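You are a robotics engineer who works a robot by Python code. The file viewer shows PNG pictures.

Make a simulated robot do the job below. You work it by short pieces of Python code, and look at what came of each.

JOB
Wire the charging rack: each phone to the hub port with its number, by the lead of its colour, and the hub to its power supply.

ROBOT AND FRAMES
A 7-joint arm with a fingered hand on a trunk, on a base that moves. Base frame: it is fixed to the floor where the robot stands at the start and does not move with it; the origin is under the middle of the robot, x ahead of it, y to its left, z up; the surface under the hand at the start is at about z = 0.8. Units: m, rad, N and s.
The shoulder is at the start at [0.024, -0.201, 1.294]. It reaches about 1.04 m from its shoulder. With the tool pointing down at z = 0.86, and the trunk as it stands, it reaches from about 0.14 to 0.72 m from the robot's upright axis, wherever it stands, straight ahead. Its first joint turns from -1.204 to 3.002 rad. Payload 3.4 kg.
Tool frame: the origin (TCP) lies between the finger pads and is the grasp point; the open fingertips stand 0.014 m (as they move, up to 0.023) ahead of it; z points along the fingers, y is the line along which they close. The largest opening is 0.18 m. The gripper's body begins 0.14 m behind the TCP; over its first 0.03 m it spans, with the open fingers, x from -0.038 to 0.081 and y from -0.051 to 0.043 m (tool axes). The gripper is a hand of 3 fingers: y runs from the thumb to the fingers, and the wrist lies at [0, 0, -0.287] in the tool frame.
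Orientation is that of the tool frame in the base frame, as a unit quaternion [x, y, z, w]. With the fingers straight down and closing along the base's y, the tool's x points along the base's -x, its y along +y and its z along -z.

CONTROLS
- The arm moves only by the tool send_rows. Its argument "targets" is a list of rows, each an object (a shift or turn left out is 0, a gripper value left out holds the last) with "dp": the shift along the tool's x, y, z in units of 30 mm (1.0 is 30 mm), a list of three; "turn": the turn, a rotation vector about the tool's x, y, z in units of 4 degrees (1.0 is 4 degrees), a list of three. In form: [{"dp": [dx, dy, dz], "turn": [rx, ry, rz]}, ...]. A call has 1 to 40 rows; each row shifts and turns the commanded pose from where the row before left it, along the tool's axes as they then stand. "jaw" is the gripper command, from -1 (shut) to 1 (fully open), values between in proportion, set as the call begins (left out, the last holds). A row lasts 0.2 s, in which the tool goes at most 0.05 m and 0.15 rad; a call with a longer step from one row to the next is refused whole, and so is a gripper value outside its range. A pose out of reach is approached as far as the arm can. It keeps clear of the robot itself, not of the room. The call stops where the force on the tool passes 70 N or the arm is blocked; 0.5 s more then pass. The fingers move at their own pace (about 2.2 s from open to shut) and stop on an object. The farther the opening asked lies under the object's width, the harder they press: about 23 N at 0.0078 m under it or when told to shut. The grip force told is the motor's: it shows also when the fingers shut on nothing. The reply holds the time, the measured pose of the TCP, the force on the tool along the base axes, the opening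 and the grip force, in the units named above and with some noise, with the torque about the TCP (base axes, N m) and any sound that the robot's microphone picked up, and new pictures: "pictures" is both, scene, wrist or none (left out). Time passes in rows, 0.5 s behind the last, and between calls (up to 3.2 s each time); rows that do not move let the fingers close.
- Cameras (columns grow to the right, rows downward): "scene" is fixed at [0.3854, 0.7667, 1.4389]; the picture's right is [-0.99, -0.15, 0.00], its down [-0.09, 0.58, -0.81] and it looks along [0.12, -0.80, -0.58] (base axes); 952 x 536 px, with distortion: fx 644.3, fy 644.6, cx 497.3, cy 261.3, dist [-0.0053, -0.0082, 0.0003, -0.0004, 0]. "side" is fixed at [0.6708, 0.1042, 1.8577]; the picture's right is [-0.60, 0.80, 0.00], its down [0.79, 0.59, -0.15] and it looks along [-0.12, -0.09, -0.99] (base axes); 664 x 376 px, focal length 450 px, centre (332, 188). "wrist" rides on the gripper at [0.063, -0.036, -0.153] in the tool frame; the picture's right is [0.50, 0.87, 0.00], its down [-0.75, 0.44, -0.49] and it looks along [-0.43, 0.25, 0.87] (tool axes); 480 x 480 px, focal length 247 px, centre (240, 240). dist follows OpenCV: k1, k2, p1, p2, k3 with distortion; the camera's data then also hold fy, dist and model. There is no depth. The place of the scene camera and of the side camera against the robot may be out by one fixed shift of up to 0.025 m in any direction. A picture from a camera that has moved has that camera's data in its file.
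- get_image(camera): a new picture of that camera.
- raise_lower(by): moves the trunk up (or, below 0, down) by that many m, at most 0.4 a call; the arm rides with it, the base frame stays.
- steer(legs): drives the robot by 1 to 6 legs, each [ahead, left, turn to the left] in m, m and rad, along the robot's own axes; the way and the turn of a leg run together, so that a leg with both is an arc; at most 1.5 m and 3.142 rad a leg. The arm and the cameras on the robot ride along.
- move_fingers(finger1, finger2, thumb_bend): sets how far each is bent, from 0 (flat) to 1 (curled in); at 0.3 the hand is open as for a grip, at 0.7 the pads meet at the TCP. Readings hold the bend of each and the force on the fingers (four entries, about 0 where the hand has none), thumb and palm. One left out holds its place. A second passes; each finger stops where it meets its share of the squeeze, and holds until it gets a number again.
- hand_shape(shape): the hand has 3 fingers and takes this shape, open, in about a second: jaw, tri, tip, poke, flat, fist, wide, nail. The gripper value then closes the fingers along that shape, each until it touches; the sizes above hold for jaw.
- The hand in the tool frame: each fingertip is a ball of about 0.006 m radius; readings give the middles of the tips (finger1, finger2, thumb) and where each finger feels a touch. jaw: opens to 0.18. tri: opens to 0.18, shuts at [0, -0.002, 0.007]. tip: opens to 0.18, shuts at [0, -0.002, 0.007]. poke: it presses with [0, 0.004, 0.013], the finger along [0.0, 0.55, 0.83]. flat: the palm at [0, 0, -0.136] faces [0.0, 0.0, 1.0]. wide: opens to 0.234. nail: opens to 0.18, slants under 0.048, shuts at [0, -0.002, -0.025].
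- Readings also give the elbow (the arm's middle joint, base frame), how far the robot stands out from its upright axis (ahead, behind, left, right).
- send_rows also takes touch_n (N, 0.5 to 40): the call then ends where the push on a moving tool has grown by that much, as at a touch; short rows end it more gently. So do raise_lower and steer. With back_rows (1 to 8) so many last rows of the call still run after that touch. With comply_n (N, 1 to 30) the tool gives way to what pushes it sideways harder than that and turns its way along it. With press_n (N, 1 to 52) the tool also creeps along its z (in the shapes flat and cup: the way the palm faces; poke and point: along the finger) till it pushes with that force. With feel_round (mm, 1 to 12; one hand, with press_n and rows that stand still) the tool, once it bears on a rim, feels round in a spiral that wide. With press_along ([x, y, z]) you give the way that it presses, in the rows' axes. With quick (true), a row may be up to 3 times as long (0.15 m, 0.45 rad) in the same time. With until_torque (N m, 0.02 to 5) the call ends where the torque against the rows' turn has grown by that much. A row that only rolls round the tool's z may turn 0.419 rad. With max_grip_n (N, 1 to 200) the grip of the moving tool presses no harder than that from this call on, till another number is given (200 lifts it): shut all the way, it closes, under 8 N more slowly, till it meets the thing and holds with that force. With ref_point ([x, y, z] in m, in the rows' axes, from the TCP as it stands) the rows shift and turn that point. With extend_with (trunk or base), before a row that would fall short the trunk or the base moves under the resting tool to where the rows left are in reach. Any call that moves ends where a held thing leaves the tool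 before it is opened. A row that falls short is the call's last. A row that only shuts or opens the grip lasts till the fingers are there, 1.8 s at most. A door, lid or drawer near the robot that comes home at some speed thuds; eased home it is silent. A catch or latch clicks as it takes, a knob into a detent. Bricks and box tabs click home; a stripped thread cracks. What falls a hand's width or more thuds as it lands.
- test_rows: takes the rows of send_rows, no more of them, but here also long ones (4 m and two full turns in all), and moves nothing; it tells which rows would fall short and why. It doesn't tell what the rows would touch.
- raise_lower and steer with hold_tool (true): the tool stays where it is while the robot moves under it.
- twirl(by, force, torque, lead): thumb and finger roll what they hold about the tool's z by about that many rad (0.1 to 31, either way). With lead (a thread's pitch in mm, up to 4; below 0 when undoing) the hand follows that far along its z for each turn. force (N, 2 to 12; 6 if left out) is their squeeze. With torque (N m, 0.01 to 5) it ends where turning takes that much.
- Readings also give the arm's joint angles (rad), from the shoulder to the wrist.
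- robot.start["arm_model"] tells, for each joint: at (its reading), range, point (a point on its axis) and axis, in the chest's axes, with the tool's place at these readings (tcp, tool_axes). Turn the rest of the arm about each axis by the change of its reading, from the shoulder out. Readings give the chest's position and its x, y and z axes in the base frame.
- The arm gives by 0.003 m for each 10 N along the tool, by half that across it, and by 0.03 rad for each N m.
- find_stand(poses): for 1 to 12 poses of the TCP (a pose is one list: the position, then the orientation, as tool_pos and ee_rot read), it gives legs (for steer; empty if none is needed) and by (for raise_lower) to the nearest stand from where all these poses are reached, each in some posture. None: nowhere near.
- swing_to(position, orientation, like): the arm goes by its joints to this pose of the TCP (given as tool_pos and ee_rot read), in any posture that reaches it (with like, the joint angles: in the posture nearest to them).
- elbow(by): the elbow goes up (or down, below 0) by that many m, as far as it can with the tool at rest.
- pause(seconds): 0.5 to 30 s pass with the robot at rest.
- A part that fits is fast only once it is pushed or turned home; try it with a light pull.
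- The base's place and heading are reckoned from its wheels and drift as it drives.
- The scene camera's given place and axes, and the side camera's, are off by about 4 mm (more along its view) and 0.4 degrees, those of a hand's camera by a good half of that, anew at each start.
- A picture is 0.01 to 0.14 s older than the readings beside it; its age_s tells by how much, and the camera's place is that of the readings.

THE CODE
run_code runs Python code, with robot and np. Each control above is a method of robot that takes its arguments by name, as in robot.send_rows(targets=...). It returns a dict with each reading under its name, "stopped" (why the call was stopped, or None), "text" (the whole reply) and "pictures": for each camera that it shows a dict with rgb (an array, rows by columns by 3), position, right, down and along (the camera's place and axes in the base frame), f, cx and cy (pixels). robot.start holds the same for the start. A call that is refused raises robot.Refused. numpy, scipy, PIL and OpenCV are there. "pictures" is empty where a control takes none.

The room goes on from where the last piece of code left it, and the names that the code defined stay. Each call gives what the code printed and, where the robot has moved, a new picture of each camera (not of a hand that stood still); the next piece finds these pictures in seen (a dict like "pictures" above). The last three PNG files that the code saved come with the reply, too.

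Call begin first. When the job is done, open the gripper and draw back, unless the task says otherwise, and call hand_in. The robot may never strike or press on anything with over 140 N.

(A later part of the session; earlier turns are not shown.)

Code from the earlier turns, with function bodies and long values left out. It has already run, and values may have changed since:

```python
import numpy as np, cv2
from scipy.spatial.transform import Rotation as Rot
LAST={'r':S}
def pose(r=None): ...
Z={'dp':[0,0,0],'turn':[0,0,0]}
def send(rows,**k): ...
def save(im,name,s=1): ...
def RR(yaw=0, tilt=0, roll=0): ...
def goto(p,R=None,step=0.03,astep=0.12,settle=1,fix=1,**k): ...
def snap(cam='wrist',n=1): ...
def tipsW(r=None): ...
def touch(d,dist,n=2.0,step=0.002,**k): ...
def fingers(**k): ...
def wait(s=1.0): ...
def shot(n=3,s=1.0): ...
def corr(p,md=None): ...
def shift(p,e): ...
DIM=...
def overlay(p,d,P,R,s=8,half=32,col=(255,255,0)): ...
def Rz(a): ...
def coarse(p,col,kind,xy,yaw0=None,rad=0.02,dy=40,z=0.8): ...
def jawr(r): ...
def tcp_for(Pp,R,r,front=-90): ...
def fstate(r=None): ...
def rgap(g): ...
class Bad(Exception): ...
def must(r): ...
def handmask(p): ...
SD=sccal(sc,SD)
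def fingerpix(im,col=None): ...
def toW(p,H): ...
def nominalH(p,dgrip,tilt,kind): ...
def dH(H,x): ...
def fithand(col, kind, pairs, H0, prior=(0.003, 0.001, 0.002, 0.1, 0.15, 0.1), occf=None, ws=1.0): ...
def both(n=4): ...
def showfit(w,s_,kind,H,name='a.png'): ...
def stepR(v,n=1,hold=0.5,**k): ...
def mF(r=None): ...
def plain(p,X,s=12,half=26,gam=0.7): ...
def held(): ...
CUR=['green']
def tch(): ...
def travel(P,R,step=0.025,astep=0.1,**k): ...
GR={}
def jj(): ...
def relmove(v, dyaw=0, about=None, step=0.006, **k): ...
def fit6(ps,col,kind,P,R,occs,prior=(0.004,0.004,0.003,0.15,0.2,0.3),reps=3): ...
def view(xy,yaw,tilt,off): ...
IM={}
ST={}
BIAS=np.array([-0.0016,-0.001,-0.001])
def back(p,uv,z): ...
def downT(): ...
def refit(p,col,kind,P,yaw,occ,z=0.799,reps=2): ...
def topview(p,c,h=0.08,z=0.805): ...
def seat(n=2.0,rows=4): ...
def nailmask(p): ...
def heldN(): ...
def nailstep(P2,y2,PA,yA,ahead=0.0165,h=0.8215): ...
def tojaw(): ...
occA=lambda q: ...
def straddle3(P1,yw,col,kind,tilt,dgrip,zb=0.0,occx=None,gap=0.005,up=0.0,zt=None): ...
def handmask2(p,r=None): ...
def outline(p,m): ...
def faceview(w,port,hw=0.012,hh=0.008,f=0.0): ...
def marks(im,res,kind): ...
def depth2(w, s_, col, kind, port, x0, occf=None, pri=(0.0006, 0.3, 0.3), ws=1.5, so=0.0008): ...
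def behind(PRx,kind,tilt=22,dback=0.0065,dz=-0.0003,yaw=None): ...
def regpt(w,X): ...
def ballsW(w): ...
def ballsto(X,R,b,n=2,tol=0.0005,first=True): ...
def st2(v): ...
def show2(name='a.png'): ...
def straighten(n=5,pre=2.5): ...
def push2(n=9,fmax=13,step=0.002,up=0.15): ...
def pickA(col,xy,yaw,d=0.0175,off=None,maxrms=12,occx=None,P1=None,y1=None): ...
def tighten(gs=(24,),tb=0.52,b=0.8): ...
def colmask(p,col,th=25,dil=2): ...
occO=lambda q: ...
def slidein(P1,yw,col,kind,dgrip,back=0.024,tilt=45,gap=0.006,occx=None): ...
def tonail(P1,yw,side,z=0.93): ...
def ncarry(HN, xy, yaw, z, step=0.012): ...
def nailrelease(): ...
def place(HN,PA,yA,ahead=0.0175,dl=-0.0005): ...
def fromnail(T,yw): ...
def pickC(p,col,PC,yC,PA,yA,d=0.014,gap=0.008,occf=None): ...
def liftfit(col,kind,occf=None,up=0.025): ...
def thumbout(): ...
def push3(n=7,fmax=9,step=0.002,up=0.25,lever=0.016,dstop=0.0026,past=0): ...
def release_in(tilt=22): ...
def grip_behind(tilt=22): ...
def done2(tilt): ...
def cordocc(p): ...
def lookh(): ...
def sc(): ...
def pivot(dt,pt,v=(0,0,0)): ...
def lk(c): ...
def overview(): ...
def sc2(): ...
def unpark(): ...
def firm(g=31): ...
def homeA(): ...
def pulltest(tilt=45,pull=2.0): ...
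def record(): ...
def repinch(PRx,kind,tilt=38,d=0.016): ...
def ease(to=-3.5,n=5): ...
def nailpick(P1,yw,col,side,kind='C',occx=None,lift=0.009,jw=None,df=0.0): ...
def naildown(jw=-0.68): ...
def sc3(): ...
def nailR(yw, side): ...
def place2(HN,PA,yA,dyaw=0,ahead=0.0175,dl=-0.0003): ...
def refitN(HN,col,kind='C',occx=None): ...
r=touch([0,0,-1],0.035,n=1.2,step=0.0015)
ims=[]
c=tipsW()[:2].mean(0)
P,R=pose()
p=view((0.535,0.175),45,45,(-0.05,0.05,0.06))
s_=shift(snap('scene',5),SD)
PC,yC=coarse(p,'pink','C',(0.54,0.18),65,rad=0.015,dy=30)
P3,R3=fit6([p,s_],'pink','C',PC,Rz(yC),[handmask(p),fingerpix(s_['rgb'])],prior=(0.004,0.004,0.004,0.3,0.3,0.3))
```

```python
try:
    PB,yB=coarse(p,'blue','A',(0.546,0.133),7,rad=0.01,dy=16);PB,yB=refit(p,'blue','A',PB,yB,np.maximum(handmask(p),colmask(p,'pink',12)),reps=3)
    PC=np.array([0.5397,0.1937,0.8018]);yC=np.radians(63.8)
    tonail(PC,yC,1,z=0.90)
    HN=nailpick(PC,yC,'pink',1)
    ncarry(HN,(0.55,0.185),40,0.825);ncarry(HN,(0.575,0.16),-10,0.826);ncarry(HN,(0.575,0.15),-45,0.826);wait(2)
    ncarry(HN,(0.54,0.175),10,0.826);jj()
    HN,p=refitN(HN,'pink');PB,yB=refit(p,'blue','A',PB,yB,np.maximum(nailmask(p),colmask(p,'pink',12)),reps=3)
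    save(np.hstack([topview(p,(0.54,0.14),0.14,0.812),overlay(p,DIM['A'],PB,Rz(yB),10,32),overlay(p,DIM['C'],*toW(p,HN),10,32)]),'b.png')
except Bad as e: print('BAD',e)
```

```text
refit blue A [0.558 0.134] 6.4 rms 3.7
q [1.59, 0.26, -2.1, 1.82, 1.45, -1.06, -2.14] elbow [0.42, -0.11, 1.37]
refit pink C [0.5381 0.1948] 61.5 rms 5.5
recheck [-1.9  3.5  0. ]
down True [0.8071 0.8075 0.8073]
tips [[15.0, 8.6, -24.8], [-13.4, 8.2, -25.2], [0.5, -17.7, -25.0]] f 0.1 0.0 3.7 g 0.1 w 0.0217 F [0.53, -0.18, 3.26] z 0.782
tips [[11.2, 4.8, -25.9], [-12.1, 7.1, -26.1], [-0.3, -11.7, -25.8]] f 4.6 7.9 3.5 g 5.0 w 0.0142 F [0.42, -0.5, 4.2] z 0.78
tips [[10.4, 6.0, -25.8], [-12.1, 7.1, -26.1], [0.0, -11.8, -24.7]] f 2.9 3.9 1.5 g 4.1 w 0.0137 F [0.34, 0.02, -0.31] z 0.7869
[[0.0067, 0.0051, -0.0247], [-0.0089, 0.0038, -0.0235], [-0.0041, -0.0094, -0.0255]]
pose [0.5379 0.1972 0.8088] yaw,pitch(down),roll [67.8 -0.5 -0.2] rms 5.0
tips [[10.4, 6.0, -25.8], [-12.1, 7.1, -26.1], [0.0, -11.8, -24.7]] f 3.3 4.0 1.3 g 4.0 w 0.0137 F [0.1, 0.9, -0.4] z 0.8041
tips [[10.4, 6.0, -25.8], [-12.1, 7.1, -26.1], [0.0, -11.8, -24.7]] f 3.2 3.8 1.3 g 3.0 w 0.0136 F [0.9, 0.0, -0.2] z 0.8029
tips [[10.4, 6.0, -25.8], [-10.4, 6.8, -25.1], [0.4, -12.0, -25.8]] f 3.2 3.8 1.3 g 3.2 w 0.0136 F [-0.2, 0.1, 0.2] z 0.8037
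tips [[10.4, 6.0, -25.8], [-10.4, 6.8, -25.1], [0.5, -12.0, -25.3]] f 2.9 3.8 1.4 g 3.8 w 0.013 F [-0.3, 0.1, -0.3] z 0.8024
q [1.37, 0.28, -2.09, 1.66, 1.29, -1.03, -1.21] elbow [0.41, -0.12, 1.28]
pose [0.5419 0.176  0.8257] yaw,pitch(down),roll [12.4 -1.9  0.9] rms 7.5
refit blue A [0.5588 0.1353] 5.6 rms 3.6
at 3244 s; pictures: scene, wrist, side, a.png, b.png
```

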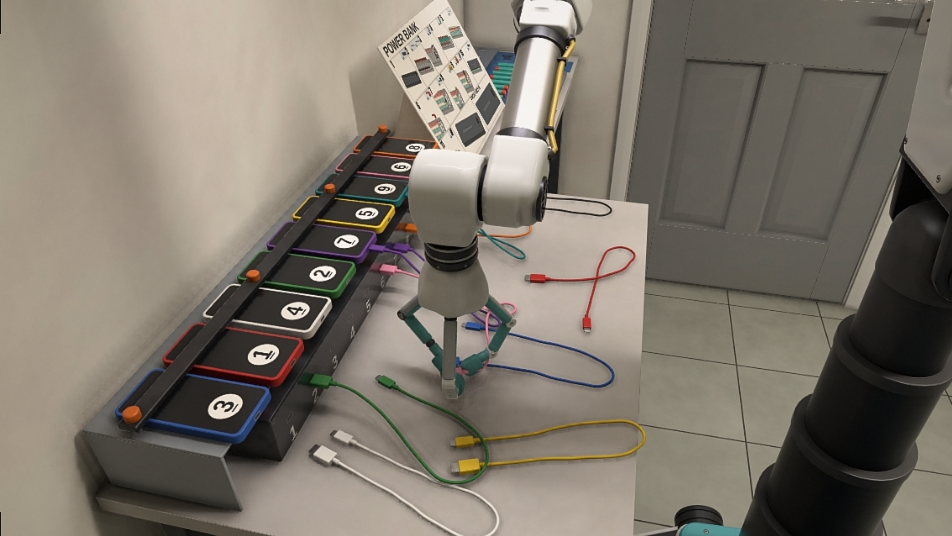

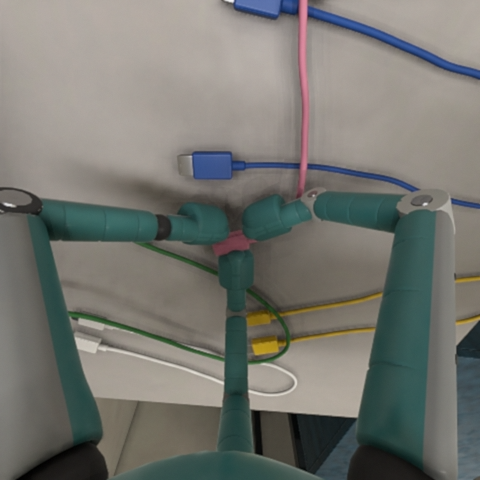

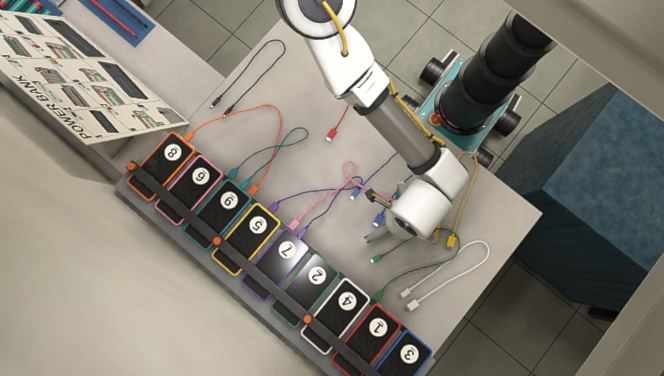

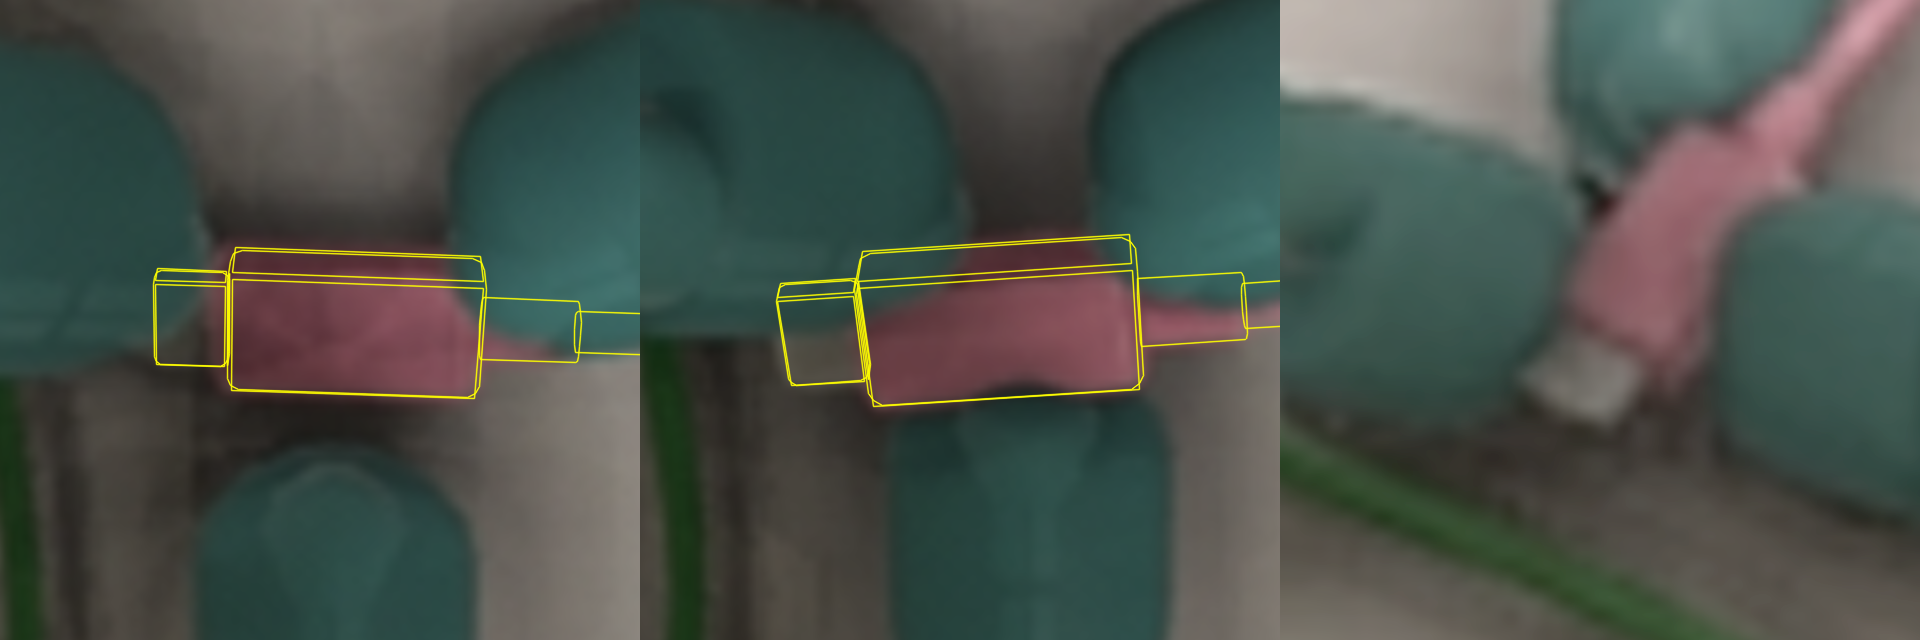

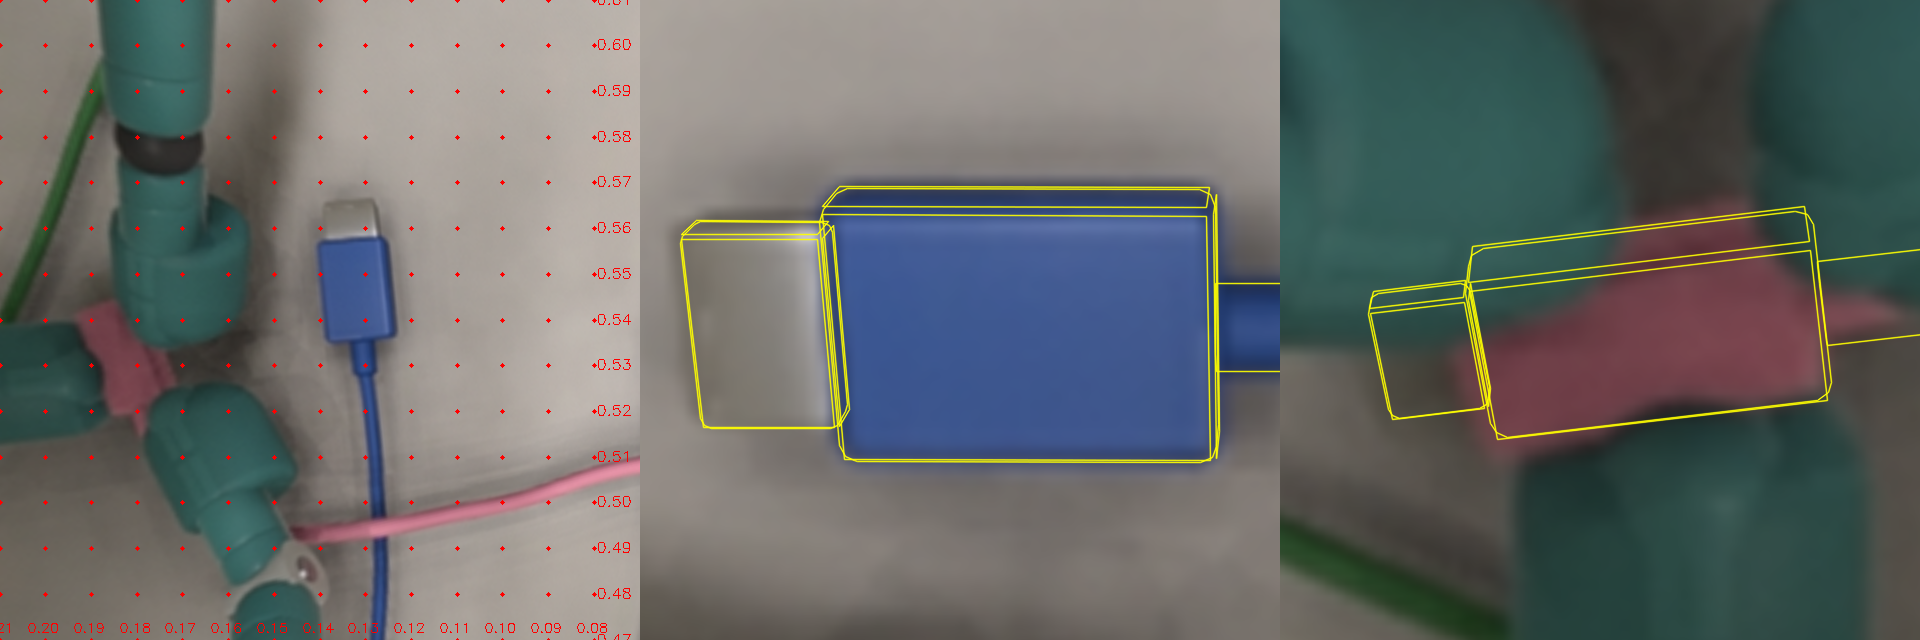

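```python
try:
    ncarry(HN,(0.572,0.148),5,0.824)
    T=place2(HN,PB,yB,dyaw=-2,ahead=0.021);save(IM['pl'],'b.png')
    nailrelease();p=fromnail(T,yB+0.2);jj()
    s_=shift(snap('scene',5),SD)
    PC,yC=coarse(p,'pink','C',T[:2]-Rz(yB).apply([0.0106,0,0])[:2],20,rad=0.01,dy=30,z=0.804)
    P3,R3=fit6([p,s_],'pink','C',PC,Rz(yC)*Rot.from_euler('y',0.15),[handmask(p),fingerpix(s_['rgb'])],prior=(0.004,0.004,0.004,0.2,0.3,0.3))
    save(np.hstack([topview(p,T[:2]-[0.012,0],0.06,0.808),overlay(p,DIM['C'],P3,R3,10,32),overlay(s_,DIM['C'],P3,R3,16,20)]),'a.png')
except Bad as e: print('BAD',e)
```

```text
tips [[10.9, 4.9, -25.5], [-10.3, 6.7, -25.2], [0.4, -11.6, -25.8]] f 3.2 3.9 1.6 g 3.5 w 0.0129 F [0.4, 0.5, -0.1] z 0.8017
tips [[10.9, 4.9, -25.5], [-10.3, 6.7, -25.2], [0.4, -11.6, -25.8]] f 3.3 3.9 1.6 g 3.7 w 0.0129 F [0.6, -0.4, -0.6] z 0.7938
off [ 1.3 -2.   0. ]
on step True [0.8146 0.8144 0.8148]
tips [[10.9, 4.9, -25.5], [-10.3, 6.7, -25.2], [0.4, -11.6, -25.8]] f 4.3 4.0 1.5 g 3.8 w 0.0129 F [-1.5, 0.3, 1.0] z 0.7891
tips [[17.2, 10.1, -25.3], [-16.3, 9.7, -25.3], [0.3, -18.8, -25.3]] f 3.1 0.1 0.0 g 0.1 w 0.0255 F [0.08, -0.18, 1.28] z 0.7893
q [1.12, 0.52, -2.21, 2.03, -0.11, -1.23, -1.21] elbow [0.35, -0.21, 1.2]
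pose [0.5817 0.1561 0.8023] yaw,pitch(down),roll [37.  11.6  0.5] rms 5.4
at 3267 s; pictures: scene, wrist, side, b.png, a.png
```

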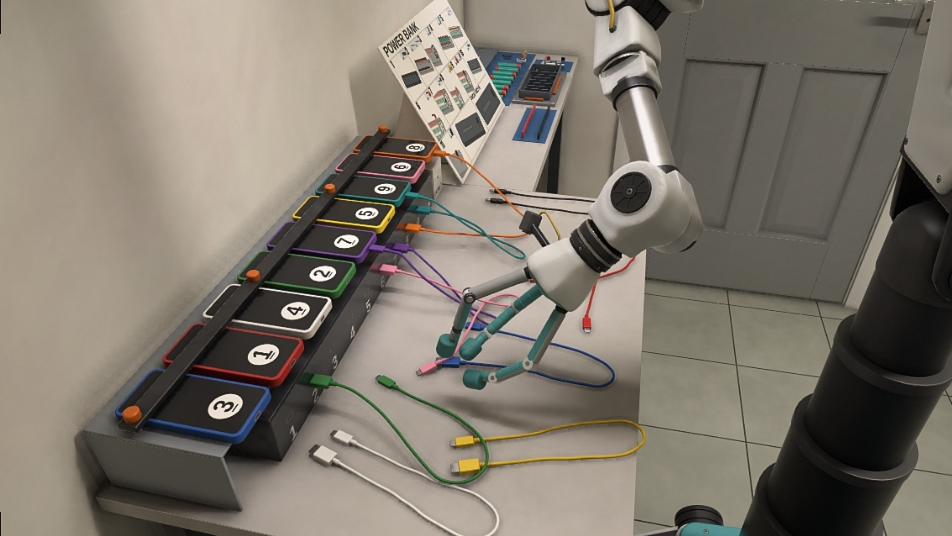

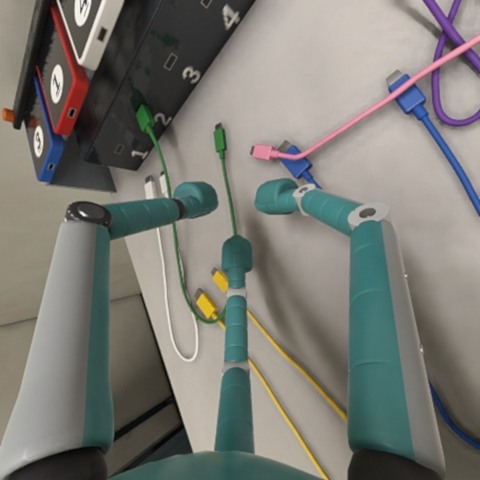

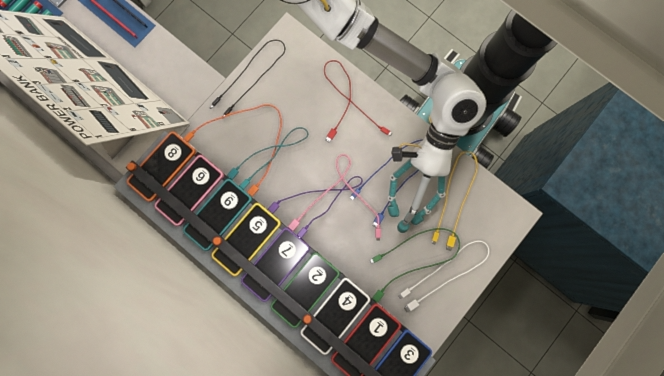

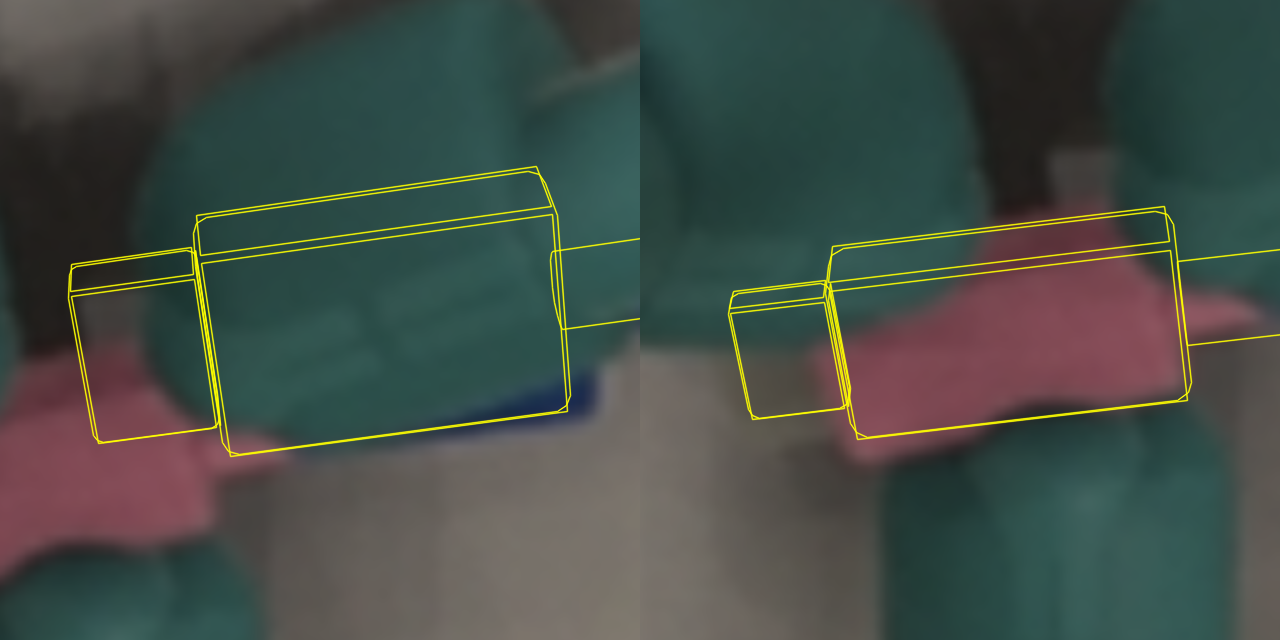

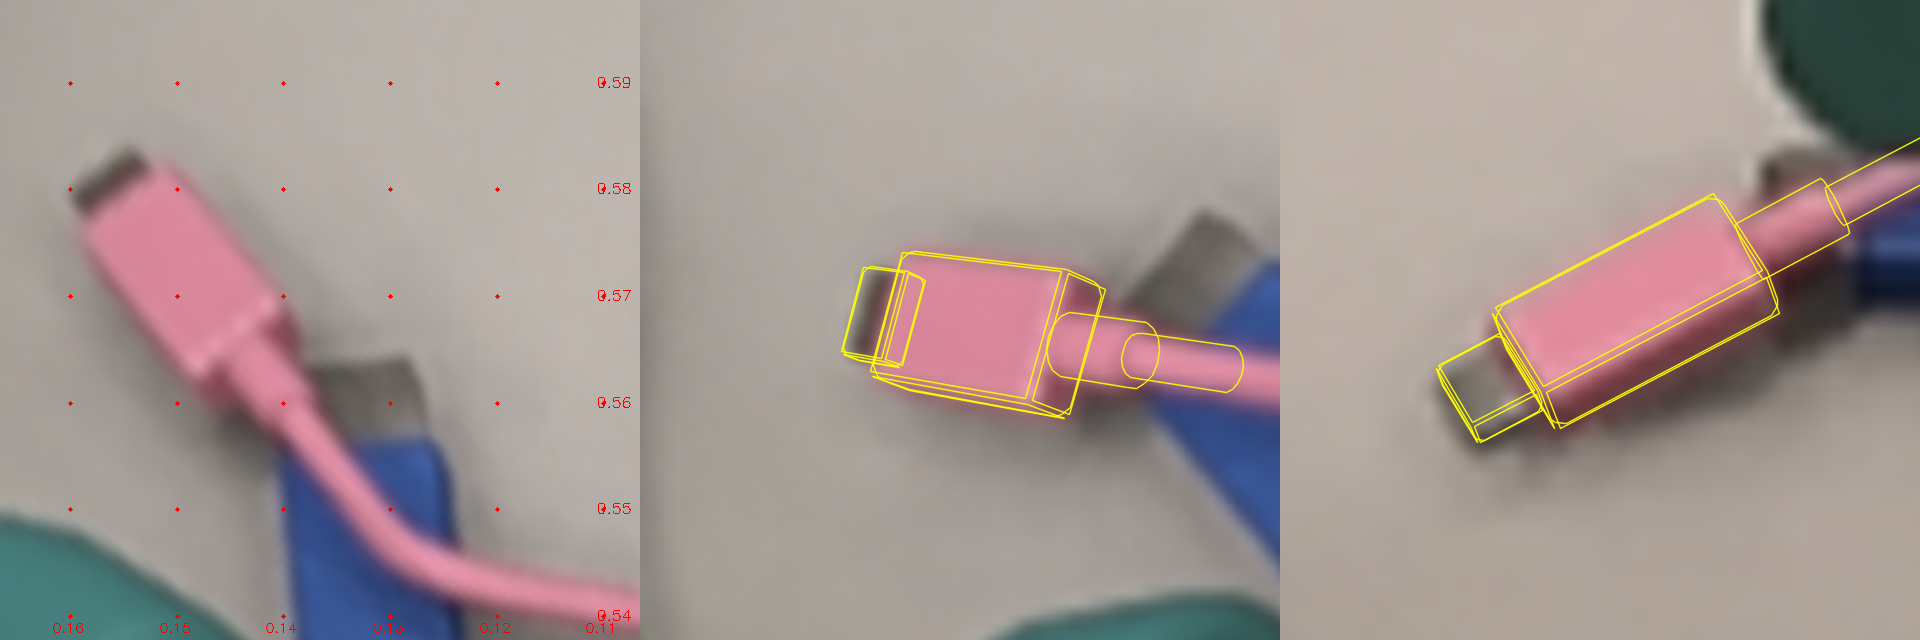

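```python
def straddle6(P1,R1,col,kind,dgrip,gap=0.007,occx=None,tilt=45):
    d=DIM[kind];yw=R1.as_euler('ZYX')[0];r0=rgap(d['W']);R=RR(np.degrees(yw),tilt,-90);G=P1+R1.apply([-dgrip,0,0]);zb=max(0,G[2]+d['H']/2-0.8067);G[2]=0.808;CUR[0]=col
    travel(tcp_for(G+[0,0,0.035],R,r0),R,step=0.015,jaw=jawr(rgap(d['W']+gap)),max_grip_n=20)
    must(goto(tcp_for(G+[0,0,0.017+zb],R,r0),R,fix=0,step=0.006))
    def recheck(P1,R1,gain):
        p=corr(shot(2,0.7));occ=handmask(p)
        if occx: occ=np.maximum(occ,occx(p))
        P2,R2=fit6([p],col,kind,P1,R1,[occ],prior=(0.003,0.003,0.0002,0.02,0.02,0.2));y2=R2.as_euler('ZYX')[0]
        T=tipsW();c=(T[0]+T[1])/2+R.apply([BIAS[0]*0.6,0,0]);e=Rz(-yw).apply(P2+R2.apply([-dgrip,0,0])-c);e[0]-=0.5*(rgap(d['W']+gap)-r0)*np.cos(np.radians(tilt));e[2]=0
        print('recheck',(e*1000).round(1),round(np.degrees(y2-yw),1));IM['re']=overlay(p,d,P2,R2,8,40)
        if 0.0005<np.abs(e).max()<0.005 and abs(y2-yw)<0.12: relmove(Rz(yw).apply(e)*gain)
        return P2,R2
    P2,R2=recheck(P1,R1,0.8)
    r=touch([0,0,-1],0.025+zb,n=1.5,step=0.0015);T=tipsW();print('down',r['stopped'] is not None,T[:,2].round(4))
    if T[:2,2].min()>0.8105: raise Bad('touched high')
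    return P2,R2
def pinchC(col,d,press=True):
    stepR([0,0,0.0015 if press else 0.001],hold=0);send([Z],max_grip_n=10);fingers(thumb_bend=0.55)
    if press: ST['F0']=mF(wait(0.8));seat(1.5,3)
    fingers(finger1=0.79,finger2=0.79);fingers(thumb_bend=0.53);fstate();tch()
    T=np.array(LAST['r']['fingertips']);GR.update(col=col,kind='C',tilt=45,d=d-0.002,strong=True)
    q=corr(shot(2,0.5));c=tipsW()[:2].mean(0);save(np.hstack([IM['re'],plain(q,c,8,40),plain(shift(snap('scene',4),SD),c,16,20)]),'a.png')
    if min(LAST['r']['finger forces'][:2])<2.2: raise Bad('no pinch')
    if abs(T[0,1]-T[1,1])>0.0026: raise Bad('skew pinch')
try:
    P2,R2=straddle6(P3,R3,'pink','C',0.015)
    pinchC('pink',0.015)
except Bad as e: print('BAD',e)
```

```text
pose [0.579  0.1585 0.8025] yaw,pitch(down),roll [38.4 12.6  0.3] rms 8.8
recheck [0.1 2.5 0. ] 1.4
down True [0.807  0.8072 0.8242]
seat F [0.5 0.2 0.7] tip z [0.8083 0.8082] [0.1, 0.8]
tips [[8.3, 2.0, 4.1], [-13.2, 5.0, 6.4], [0.3, -44.6, 6.5]] f 3.6 3.6 0.0 g 3.5 w 0.0327 F [-0.05, 0.0, 0.17] z 0.8187
   touch [[3.5, 3.0, 3.9], [-8.1, 5.0, 4.7]] below centre [ 0.6 -1.2] tip z [0.8144 0.81  ]
BAD skew pinch
at 3283 s; pictures: scene, wrist, side, a.png
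```

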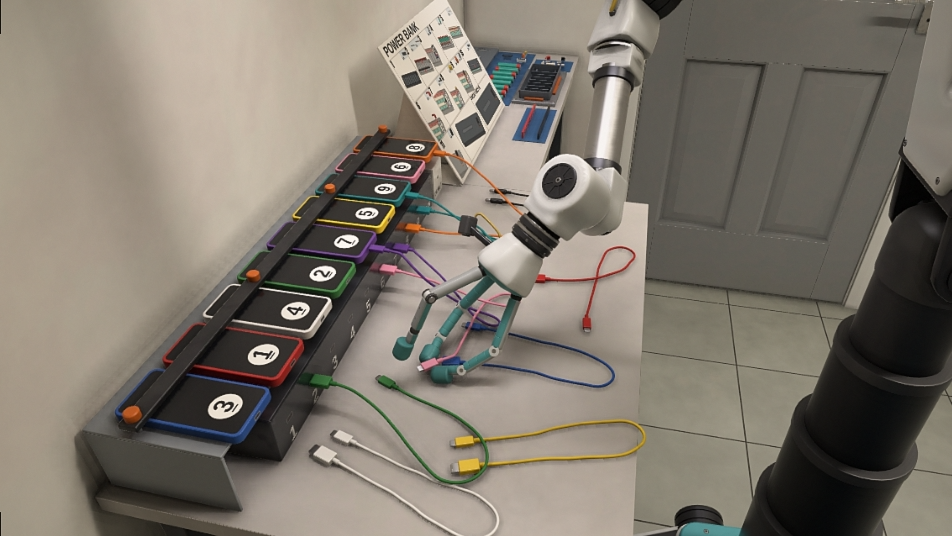

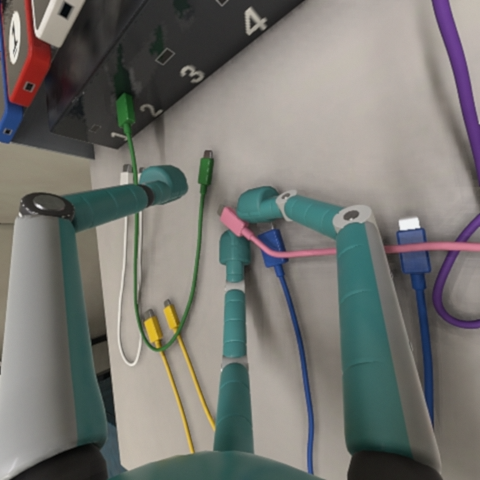

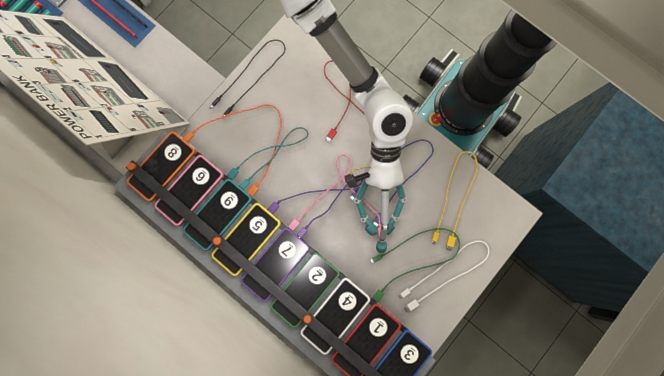

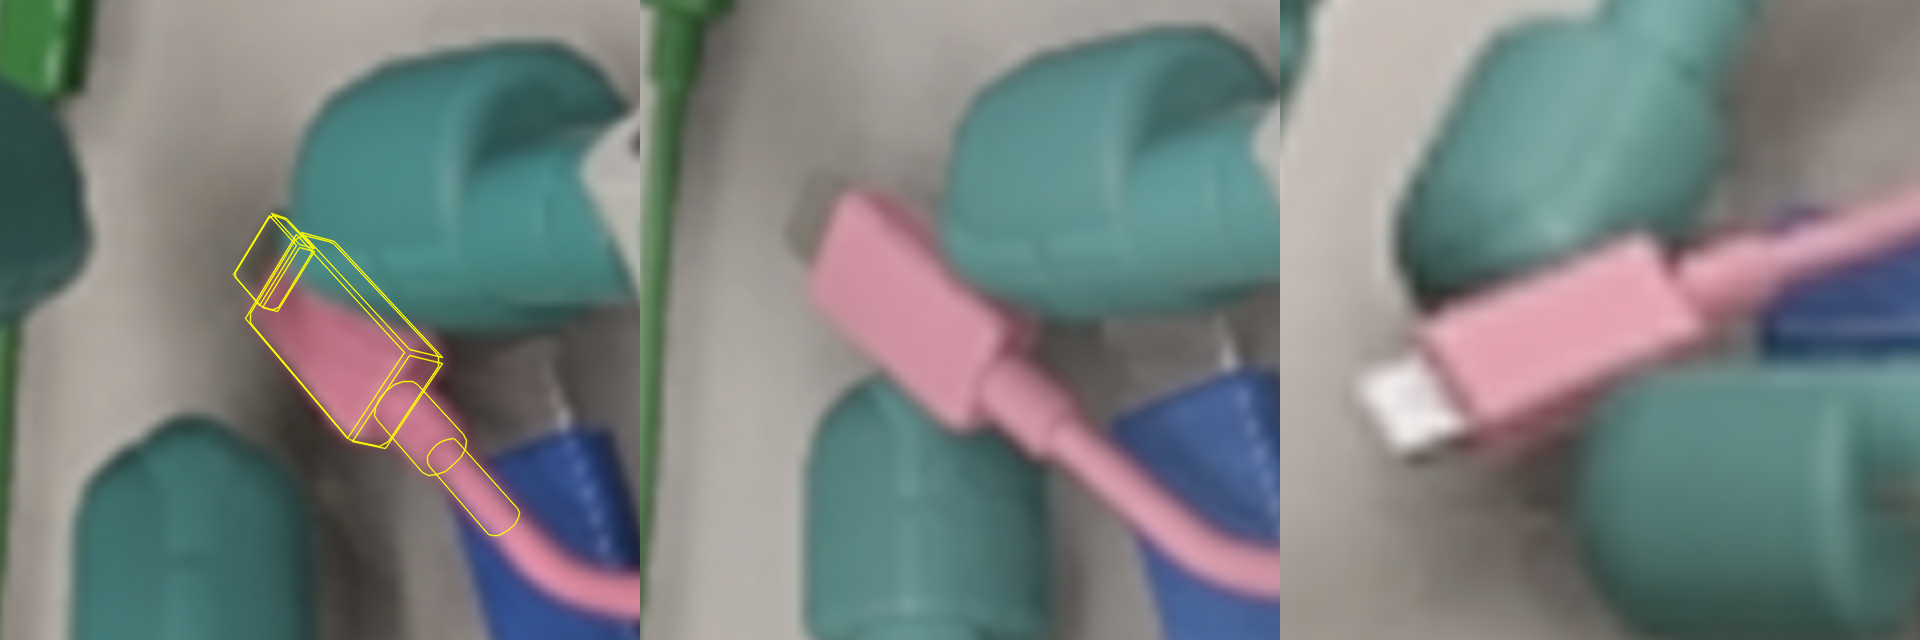

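```python
print({k:v for k,v in LAST['r'].items() if 'bend' in k or 'finger' in k})
send([Z]*4,jaw=jawr(rgap(0.0112+0.007)),max_grip_n=10);wait(0.5);fstate();print(tipsW().round(4))
p=corr(shot(2,0.5));s_=shift(snap('scene',5),SD)
P3,R3=fit6([p,s_],'pink','C',P2,R2,[handmask(p),fingerpix(s_['rgb'])],prior=(0.004,0.004,0.002,0.1,0.1,0.3))
print((R3.inv().apply(tipsW()[:2]-P3)*1000).round(1))
save(np.hstack([overlay(p,DIM['C'],P3,R3,10,32),overlay(s_,DIM['C'],P3,R3,16,20)]),'a.png')
```

```text
{'bend': [0.7, 0.67, 0.53], 'finger forces': [3.4, 3.5, 0.0, 0.1, 0.0, 0.1], 'fingertips': [[0.0083, 0.002, 0.0041], [-0.0126, 0.0064, 0.0059], [0.0003, -0.0446, 0.0065]]}
tips [[14.9, 8.8, 7.9], [-14.7, 8.8, 6.7], [-0.1, -16.9, 5.5]] f 1.1 1.0 0.1 g 0.0 w 0.0221 F [-0.04, -0.36, 1.1] z 0.8196
[[0.5769 0.1358 0.8078]
 [0.5584 0.159  0.8086]
 [0.581  0.1577 0.8277]]
pose [0.5801 0.1587 0.8021] yaw,pitch(down),roll [40.2 13.2 -2.7] rms 5.3
[[-18.6 -15.5   1. ]
 [-17.5  14.3   2.9]]
at 3286 s; pictures: scene, wrist, side, a.png
```

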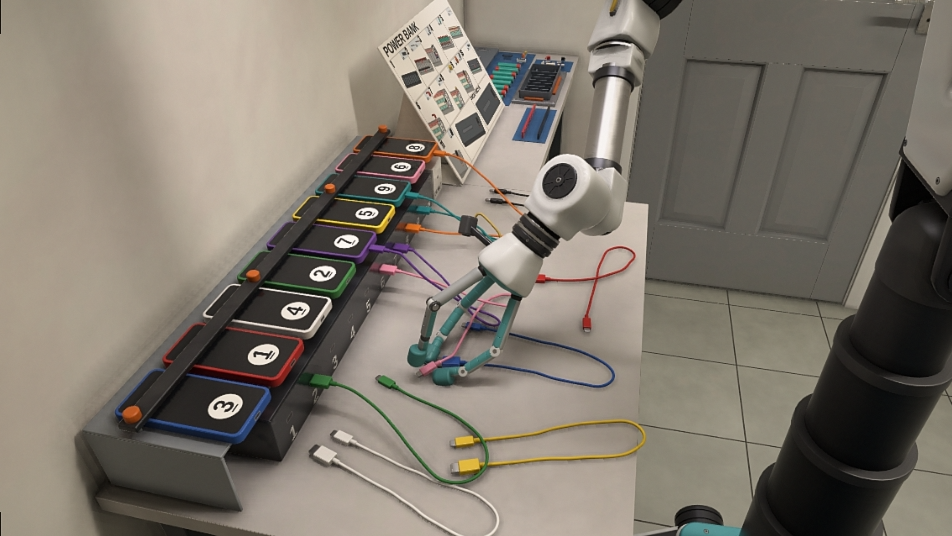

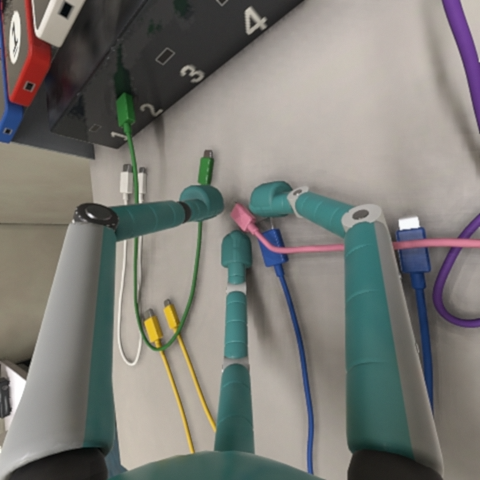

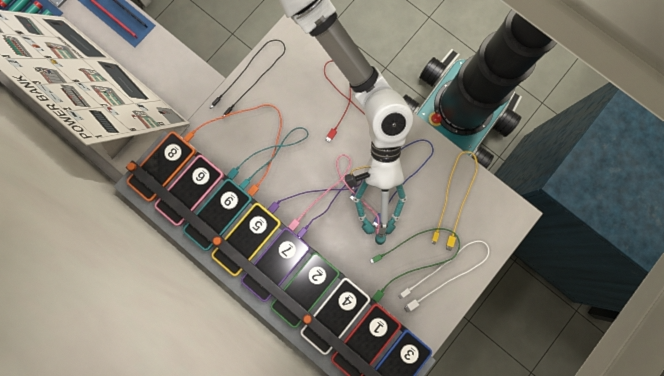

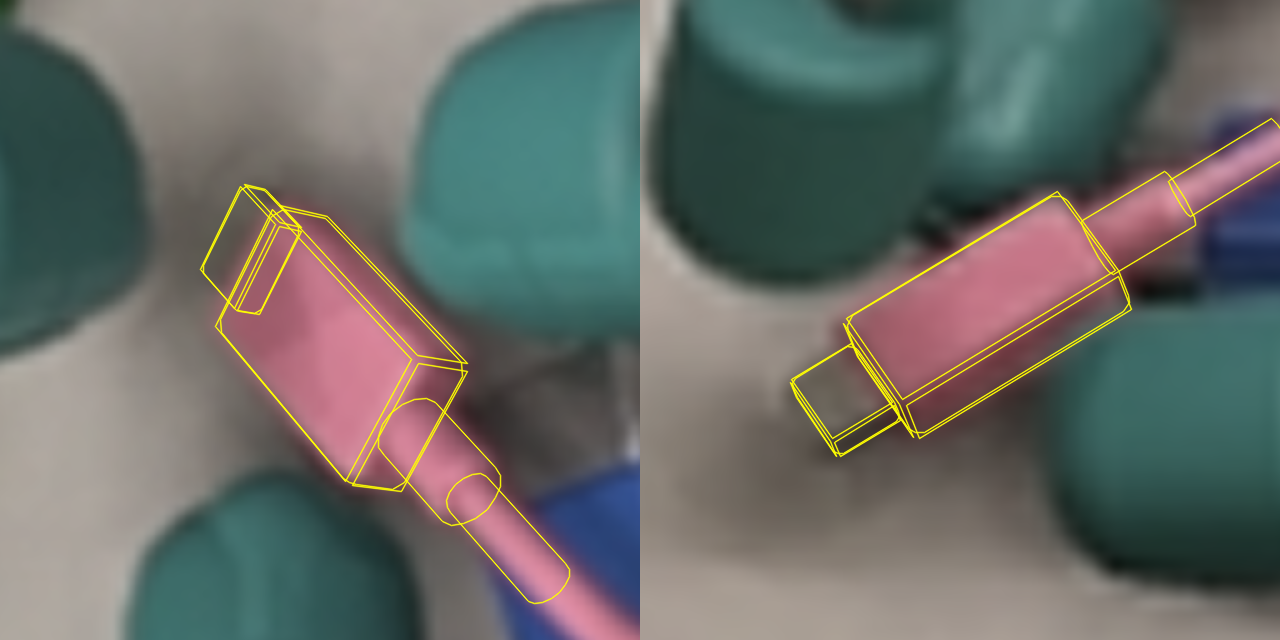

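```python
def pinch2(col,d,up=0.0007):
    send([Z],max_grip_n=10);fingers(thumb_bend=0.55)
    if up: stepR([0,0,up],hold=0)
    for b in(0.672,0.688,0.705):
        fingers(finger1=b,finger2=b);fstate()
    fingers(finger1=0.79,finger2=0.79);fingers(thumb_bend=0.53);fstate();tch()
    T=np.array(LAST['r']['fingertips']);GR.update(col=col,kind='C',tilt=45,d=d-0.002,strong=True)
    q=corr(shot(2,0.5));c=tipsW()[:2].mean(0);save(np.hstack([plain(q,c,8,40),plain(shift(snap('scene',4),SD),c,16,20)]),'a.png')
    if min(LAST['r']['finger forces'][:2])<2.2: raise Bad('no pinch')
    if abs(T[0,1]-T[1,1])>0.0026: raise Bad('skew pinch')
try: pinch2('pink',0.015)
except Bad as e: print('BAD',e)
```

```text
tips [[10.6, 7.8, 6.1], [-10.8, 7.5, 6.2], [-0.3, -39.7, 7.9]] f 1.0 0.9 0.1 g 1.2 w 0.0344 F [-0.11, -0.13, 1.09] z 0.8186
tips [[10.6, 6.2, 6.3], [-12.0, 6.3, 6.5], [-0.3, -39.7, 7.9]] f 1.6 1.6 0.0 g 1.6 w 0.0322 F [-0.16, 0.06, -0.03] z 0.8186
tips [[9.9, 2.0, 8.6], [-10.2, 6.4, 9.2], [-0.3, -39.7, 7.9]] f 4.3 4.6 0.0 g 4.4 w 0.0287 F [-0.04, 0.0, 0.16] z 0.8186
tips [[10.2, 0.6, 8.7], [-11.2, 3.6, 8.9], [0.1, -44.7, 7.0]] f 4.7 4.7 0.0 g 4.6 w 0.0322 F [-0.09, 0.0, 0.11] z 0.8186
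   touch [[5.1, 2.1, 9.3], [-7.0, 4.1, 9.0]] below centre [1.5 0.4] tip z [0.8121 0.8097]
BAD skew pinch
at 3294 s; pictures: scene, wrist, side, a.png
```

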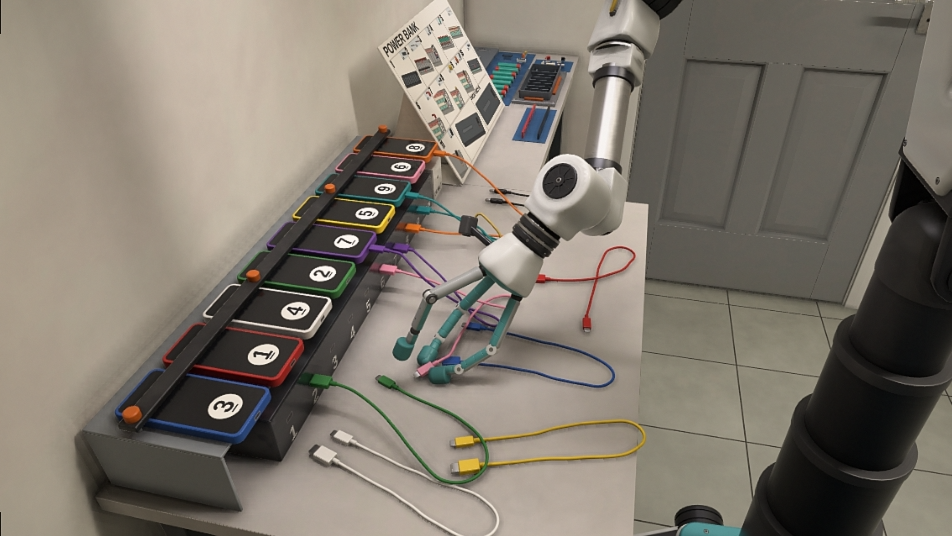

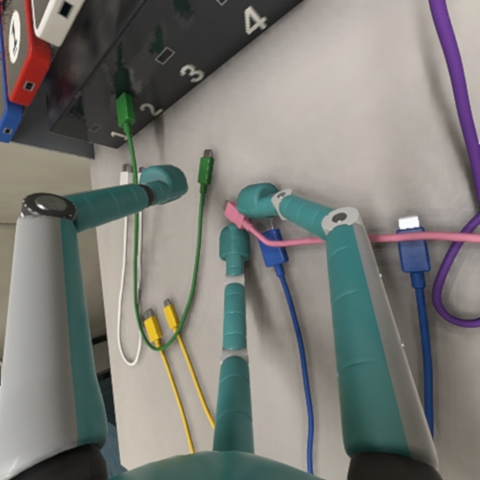

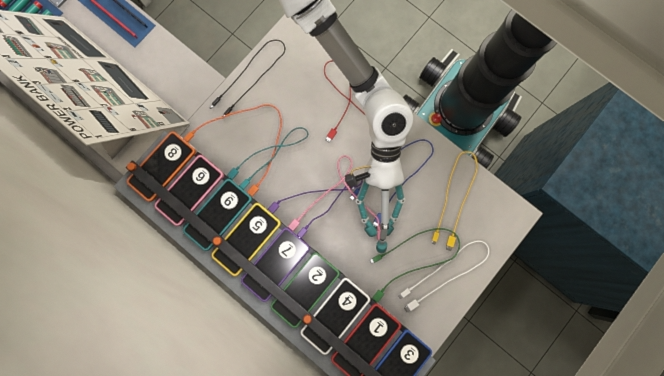

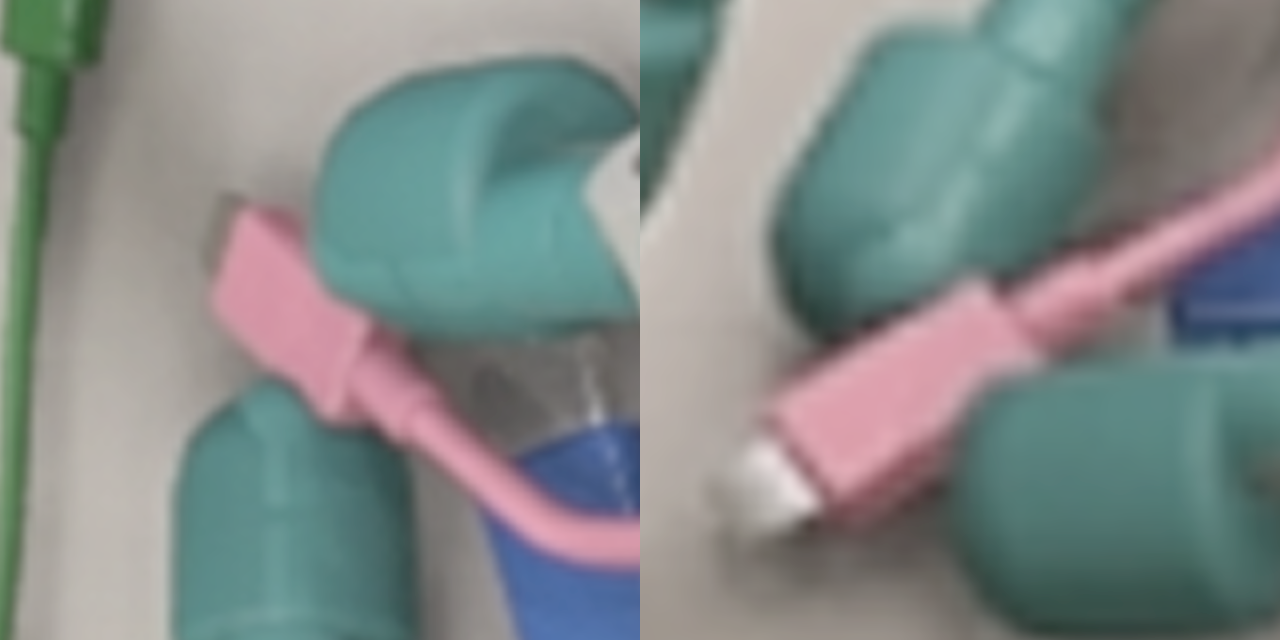

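```python
def reopen(kind='C',gap=0.007):
    stepR([0,0,0.0008],hold=0);send([Z]*4,jaw=jawr(rgap(DIM[kind]['W']+gap)),max_grip_n=10);wait(0.5);fstate()
def pinch1(col,d,kind='C',lim=0.0026):
    send([Z],max_grip_n=10);fingers(thumb_bend=0.55);fingers(finger1=0.78,finger2=0.78);fingers(thumb_bend=0.53);fstate();tch()
    T=np.array(LAST['r']['fingertips']);GR.update(col=col,kind=kind,tilt=45,d=d-0.002,strong=True)
    q=corr(shot(2,0.5));c=tipsW()[:2].mean(0);save(np.hstack([plain(q,c,8,40),plain(shift(snap('scene',4),SD),c,16,20)]),'a.png')
    if min(LAST['r']['finger forces'][:2])<2.2: raise Bad('no pinch')
    if abs(T[0,1]-T[1,1])>lim: raise Bad('skew pinch')
def fitlying(P,R,col,kind='C'):
    p=corr(shot(2,0.5));s_=shift(snap('scene',5),SD)
    P3,R3=fit6([p,s_],col,kind,P,R,[handmask(p),fingerpix(s_['rgb'])],prior=(0.004,0.004,0.002,0.1,0.1,0.3))
    print('tips in plug frame',(R3.inv().apply(tipsW()[:2]-P3)*1000).round(1).tolist());save(np.hstack([overlay(p,DIM[kind],P3,R3,10,32),overlay(s_,DIM[kind],P3,R3,16,20)]),'b.png');return P3,R3
def handyaw(): return np.degrees((pose()[1]*RR(0,45,-90).inv()).as_euler('ZYX')).round(1)
try:
    reopen();P3,R3=fitlying(P3,R3,'pink');print(handyaw())
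    dy=R3.as_euler('ZYX')[0]+np.radians(4)-np.radians(handyaw()[0])
    c=tipsW()[:2].mean(0);e=R3.inv().apply(c-P3);v=-Rz(R3.as_euler('ZYX')[0]).apply([e[0]+0.0172,e[1]+0.0005,0])
    relmove(v*0.8+[0,0,0.0004],dy,c);wait(0.5);fstate();print(handyaw(),tipsW()[:2,2].round(4))
    pinch1('pink',0.015)
except Bad as e: print('BAD',e)
```

```text
tips [[15.4, 8.4, 6.6], [-15.2, 8.3, 6.6], [0.2, -17.7, 7.1]] f 0.0 0.0 0.0 g 0.1 w 0.0212 F [-0.05, 0.02, -0.27] z 0.819
pose [0.5836 0.1576 0.8019] yaw,pitch(down),roll [38.  12.1 -5. ] rms 5.5
tips in plug frame [[-21.8, -14.2, 0.7], [-21.1, 16.3, 3.4]]
[36.9 -0.2 -0.3]
tips [[15.4, 8.4, 6.6], [-15.2, 8.3, 6.6], [0.2, -17.7, 7.1]] f 0.0 0.0 0.0 g 0.1 w 0.0212 F [-0.34, 0.03, 0.09] z 0.8186
[41.6 -0.3 -0. ] [0.808 0.808]
tips [[10.5, 4.2, 6.0], [-11.4, 4.5, 5.9], [0.0, -44.4, 7.8]] f 4.6 4.7 0.0 g 4.5 w 0.0336 F [0.18, -0.23, -0.21] z 0.8186
   touch [[5.7, 4.0, 6.1], [-5.8, 4.4, 5.8]] below centre [-0.  -0.1] tip z [0.8114 0.8112]
at 3304 s; pictures: scene, wrist, side, b.png, a.png
```

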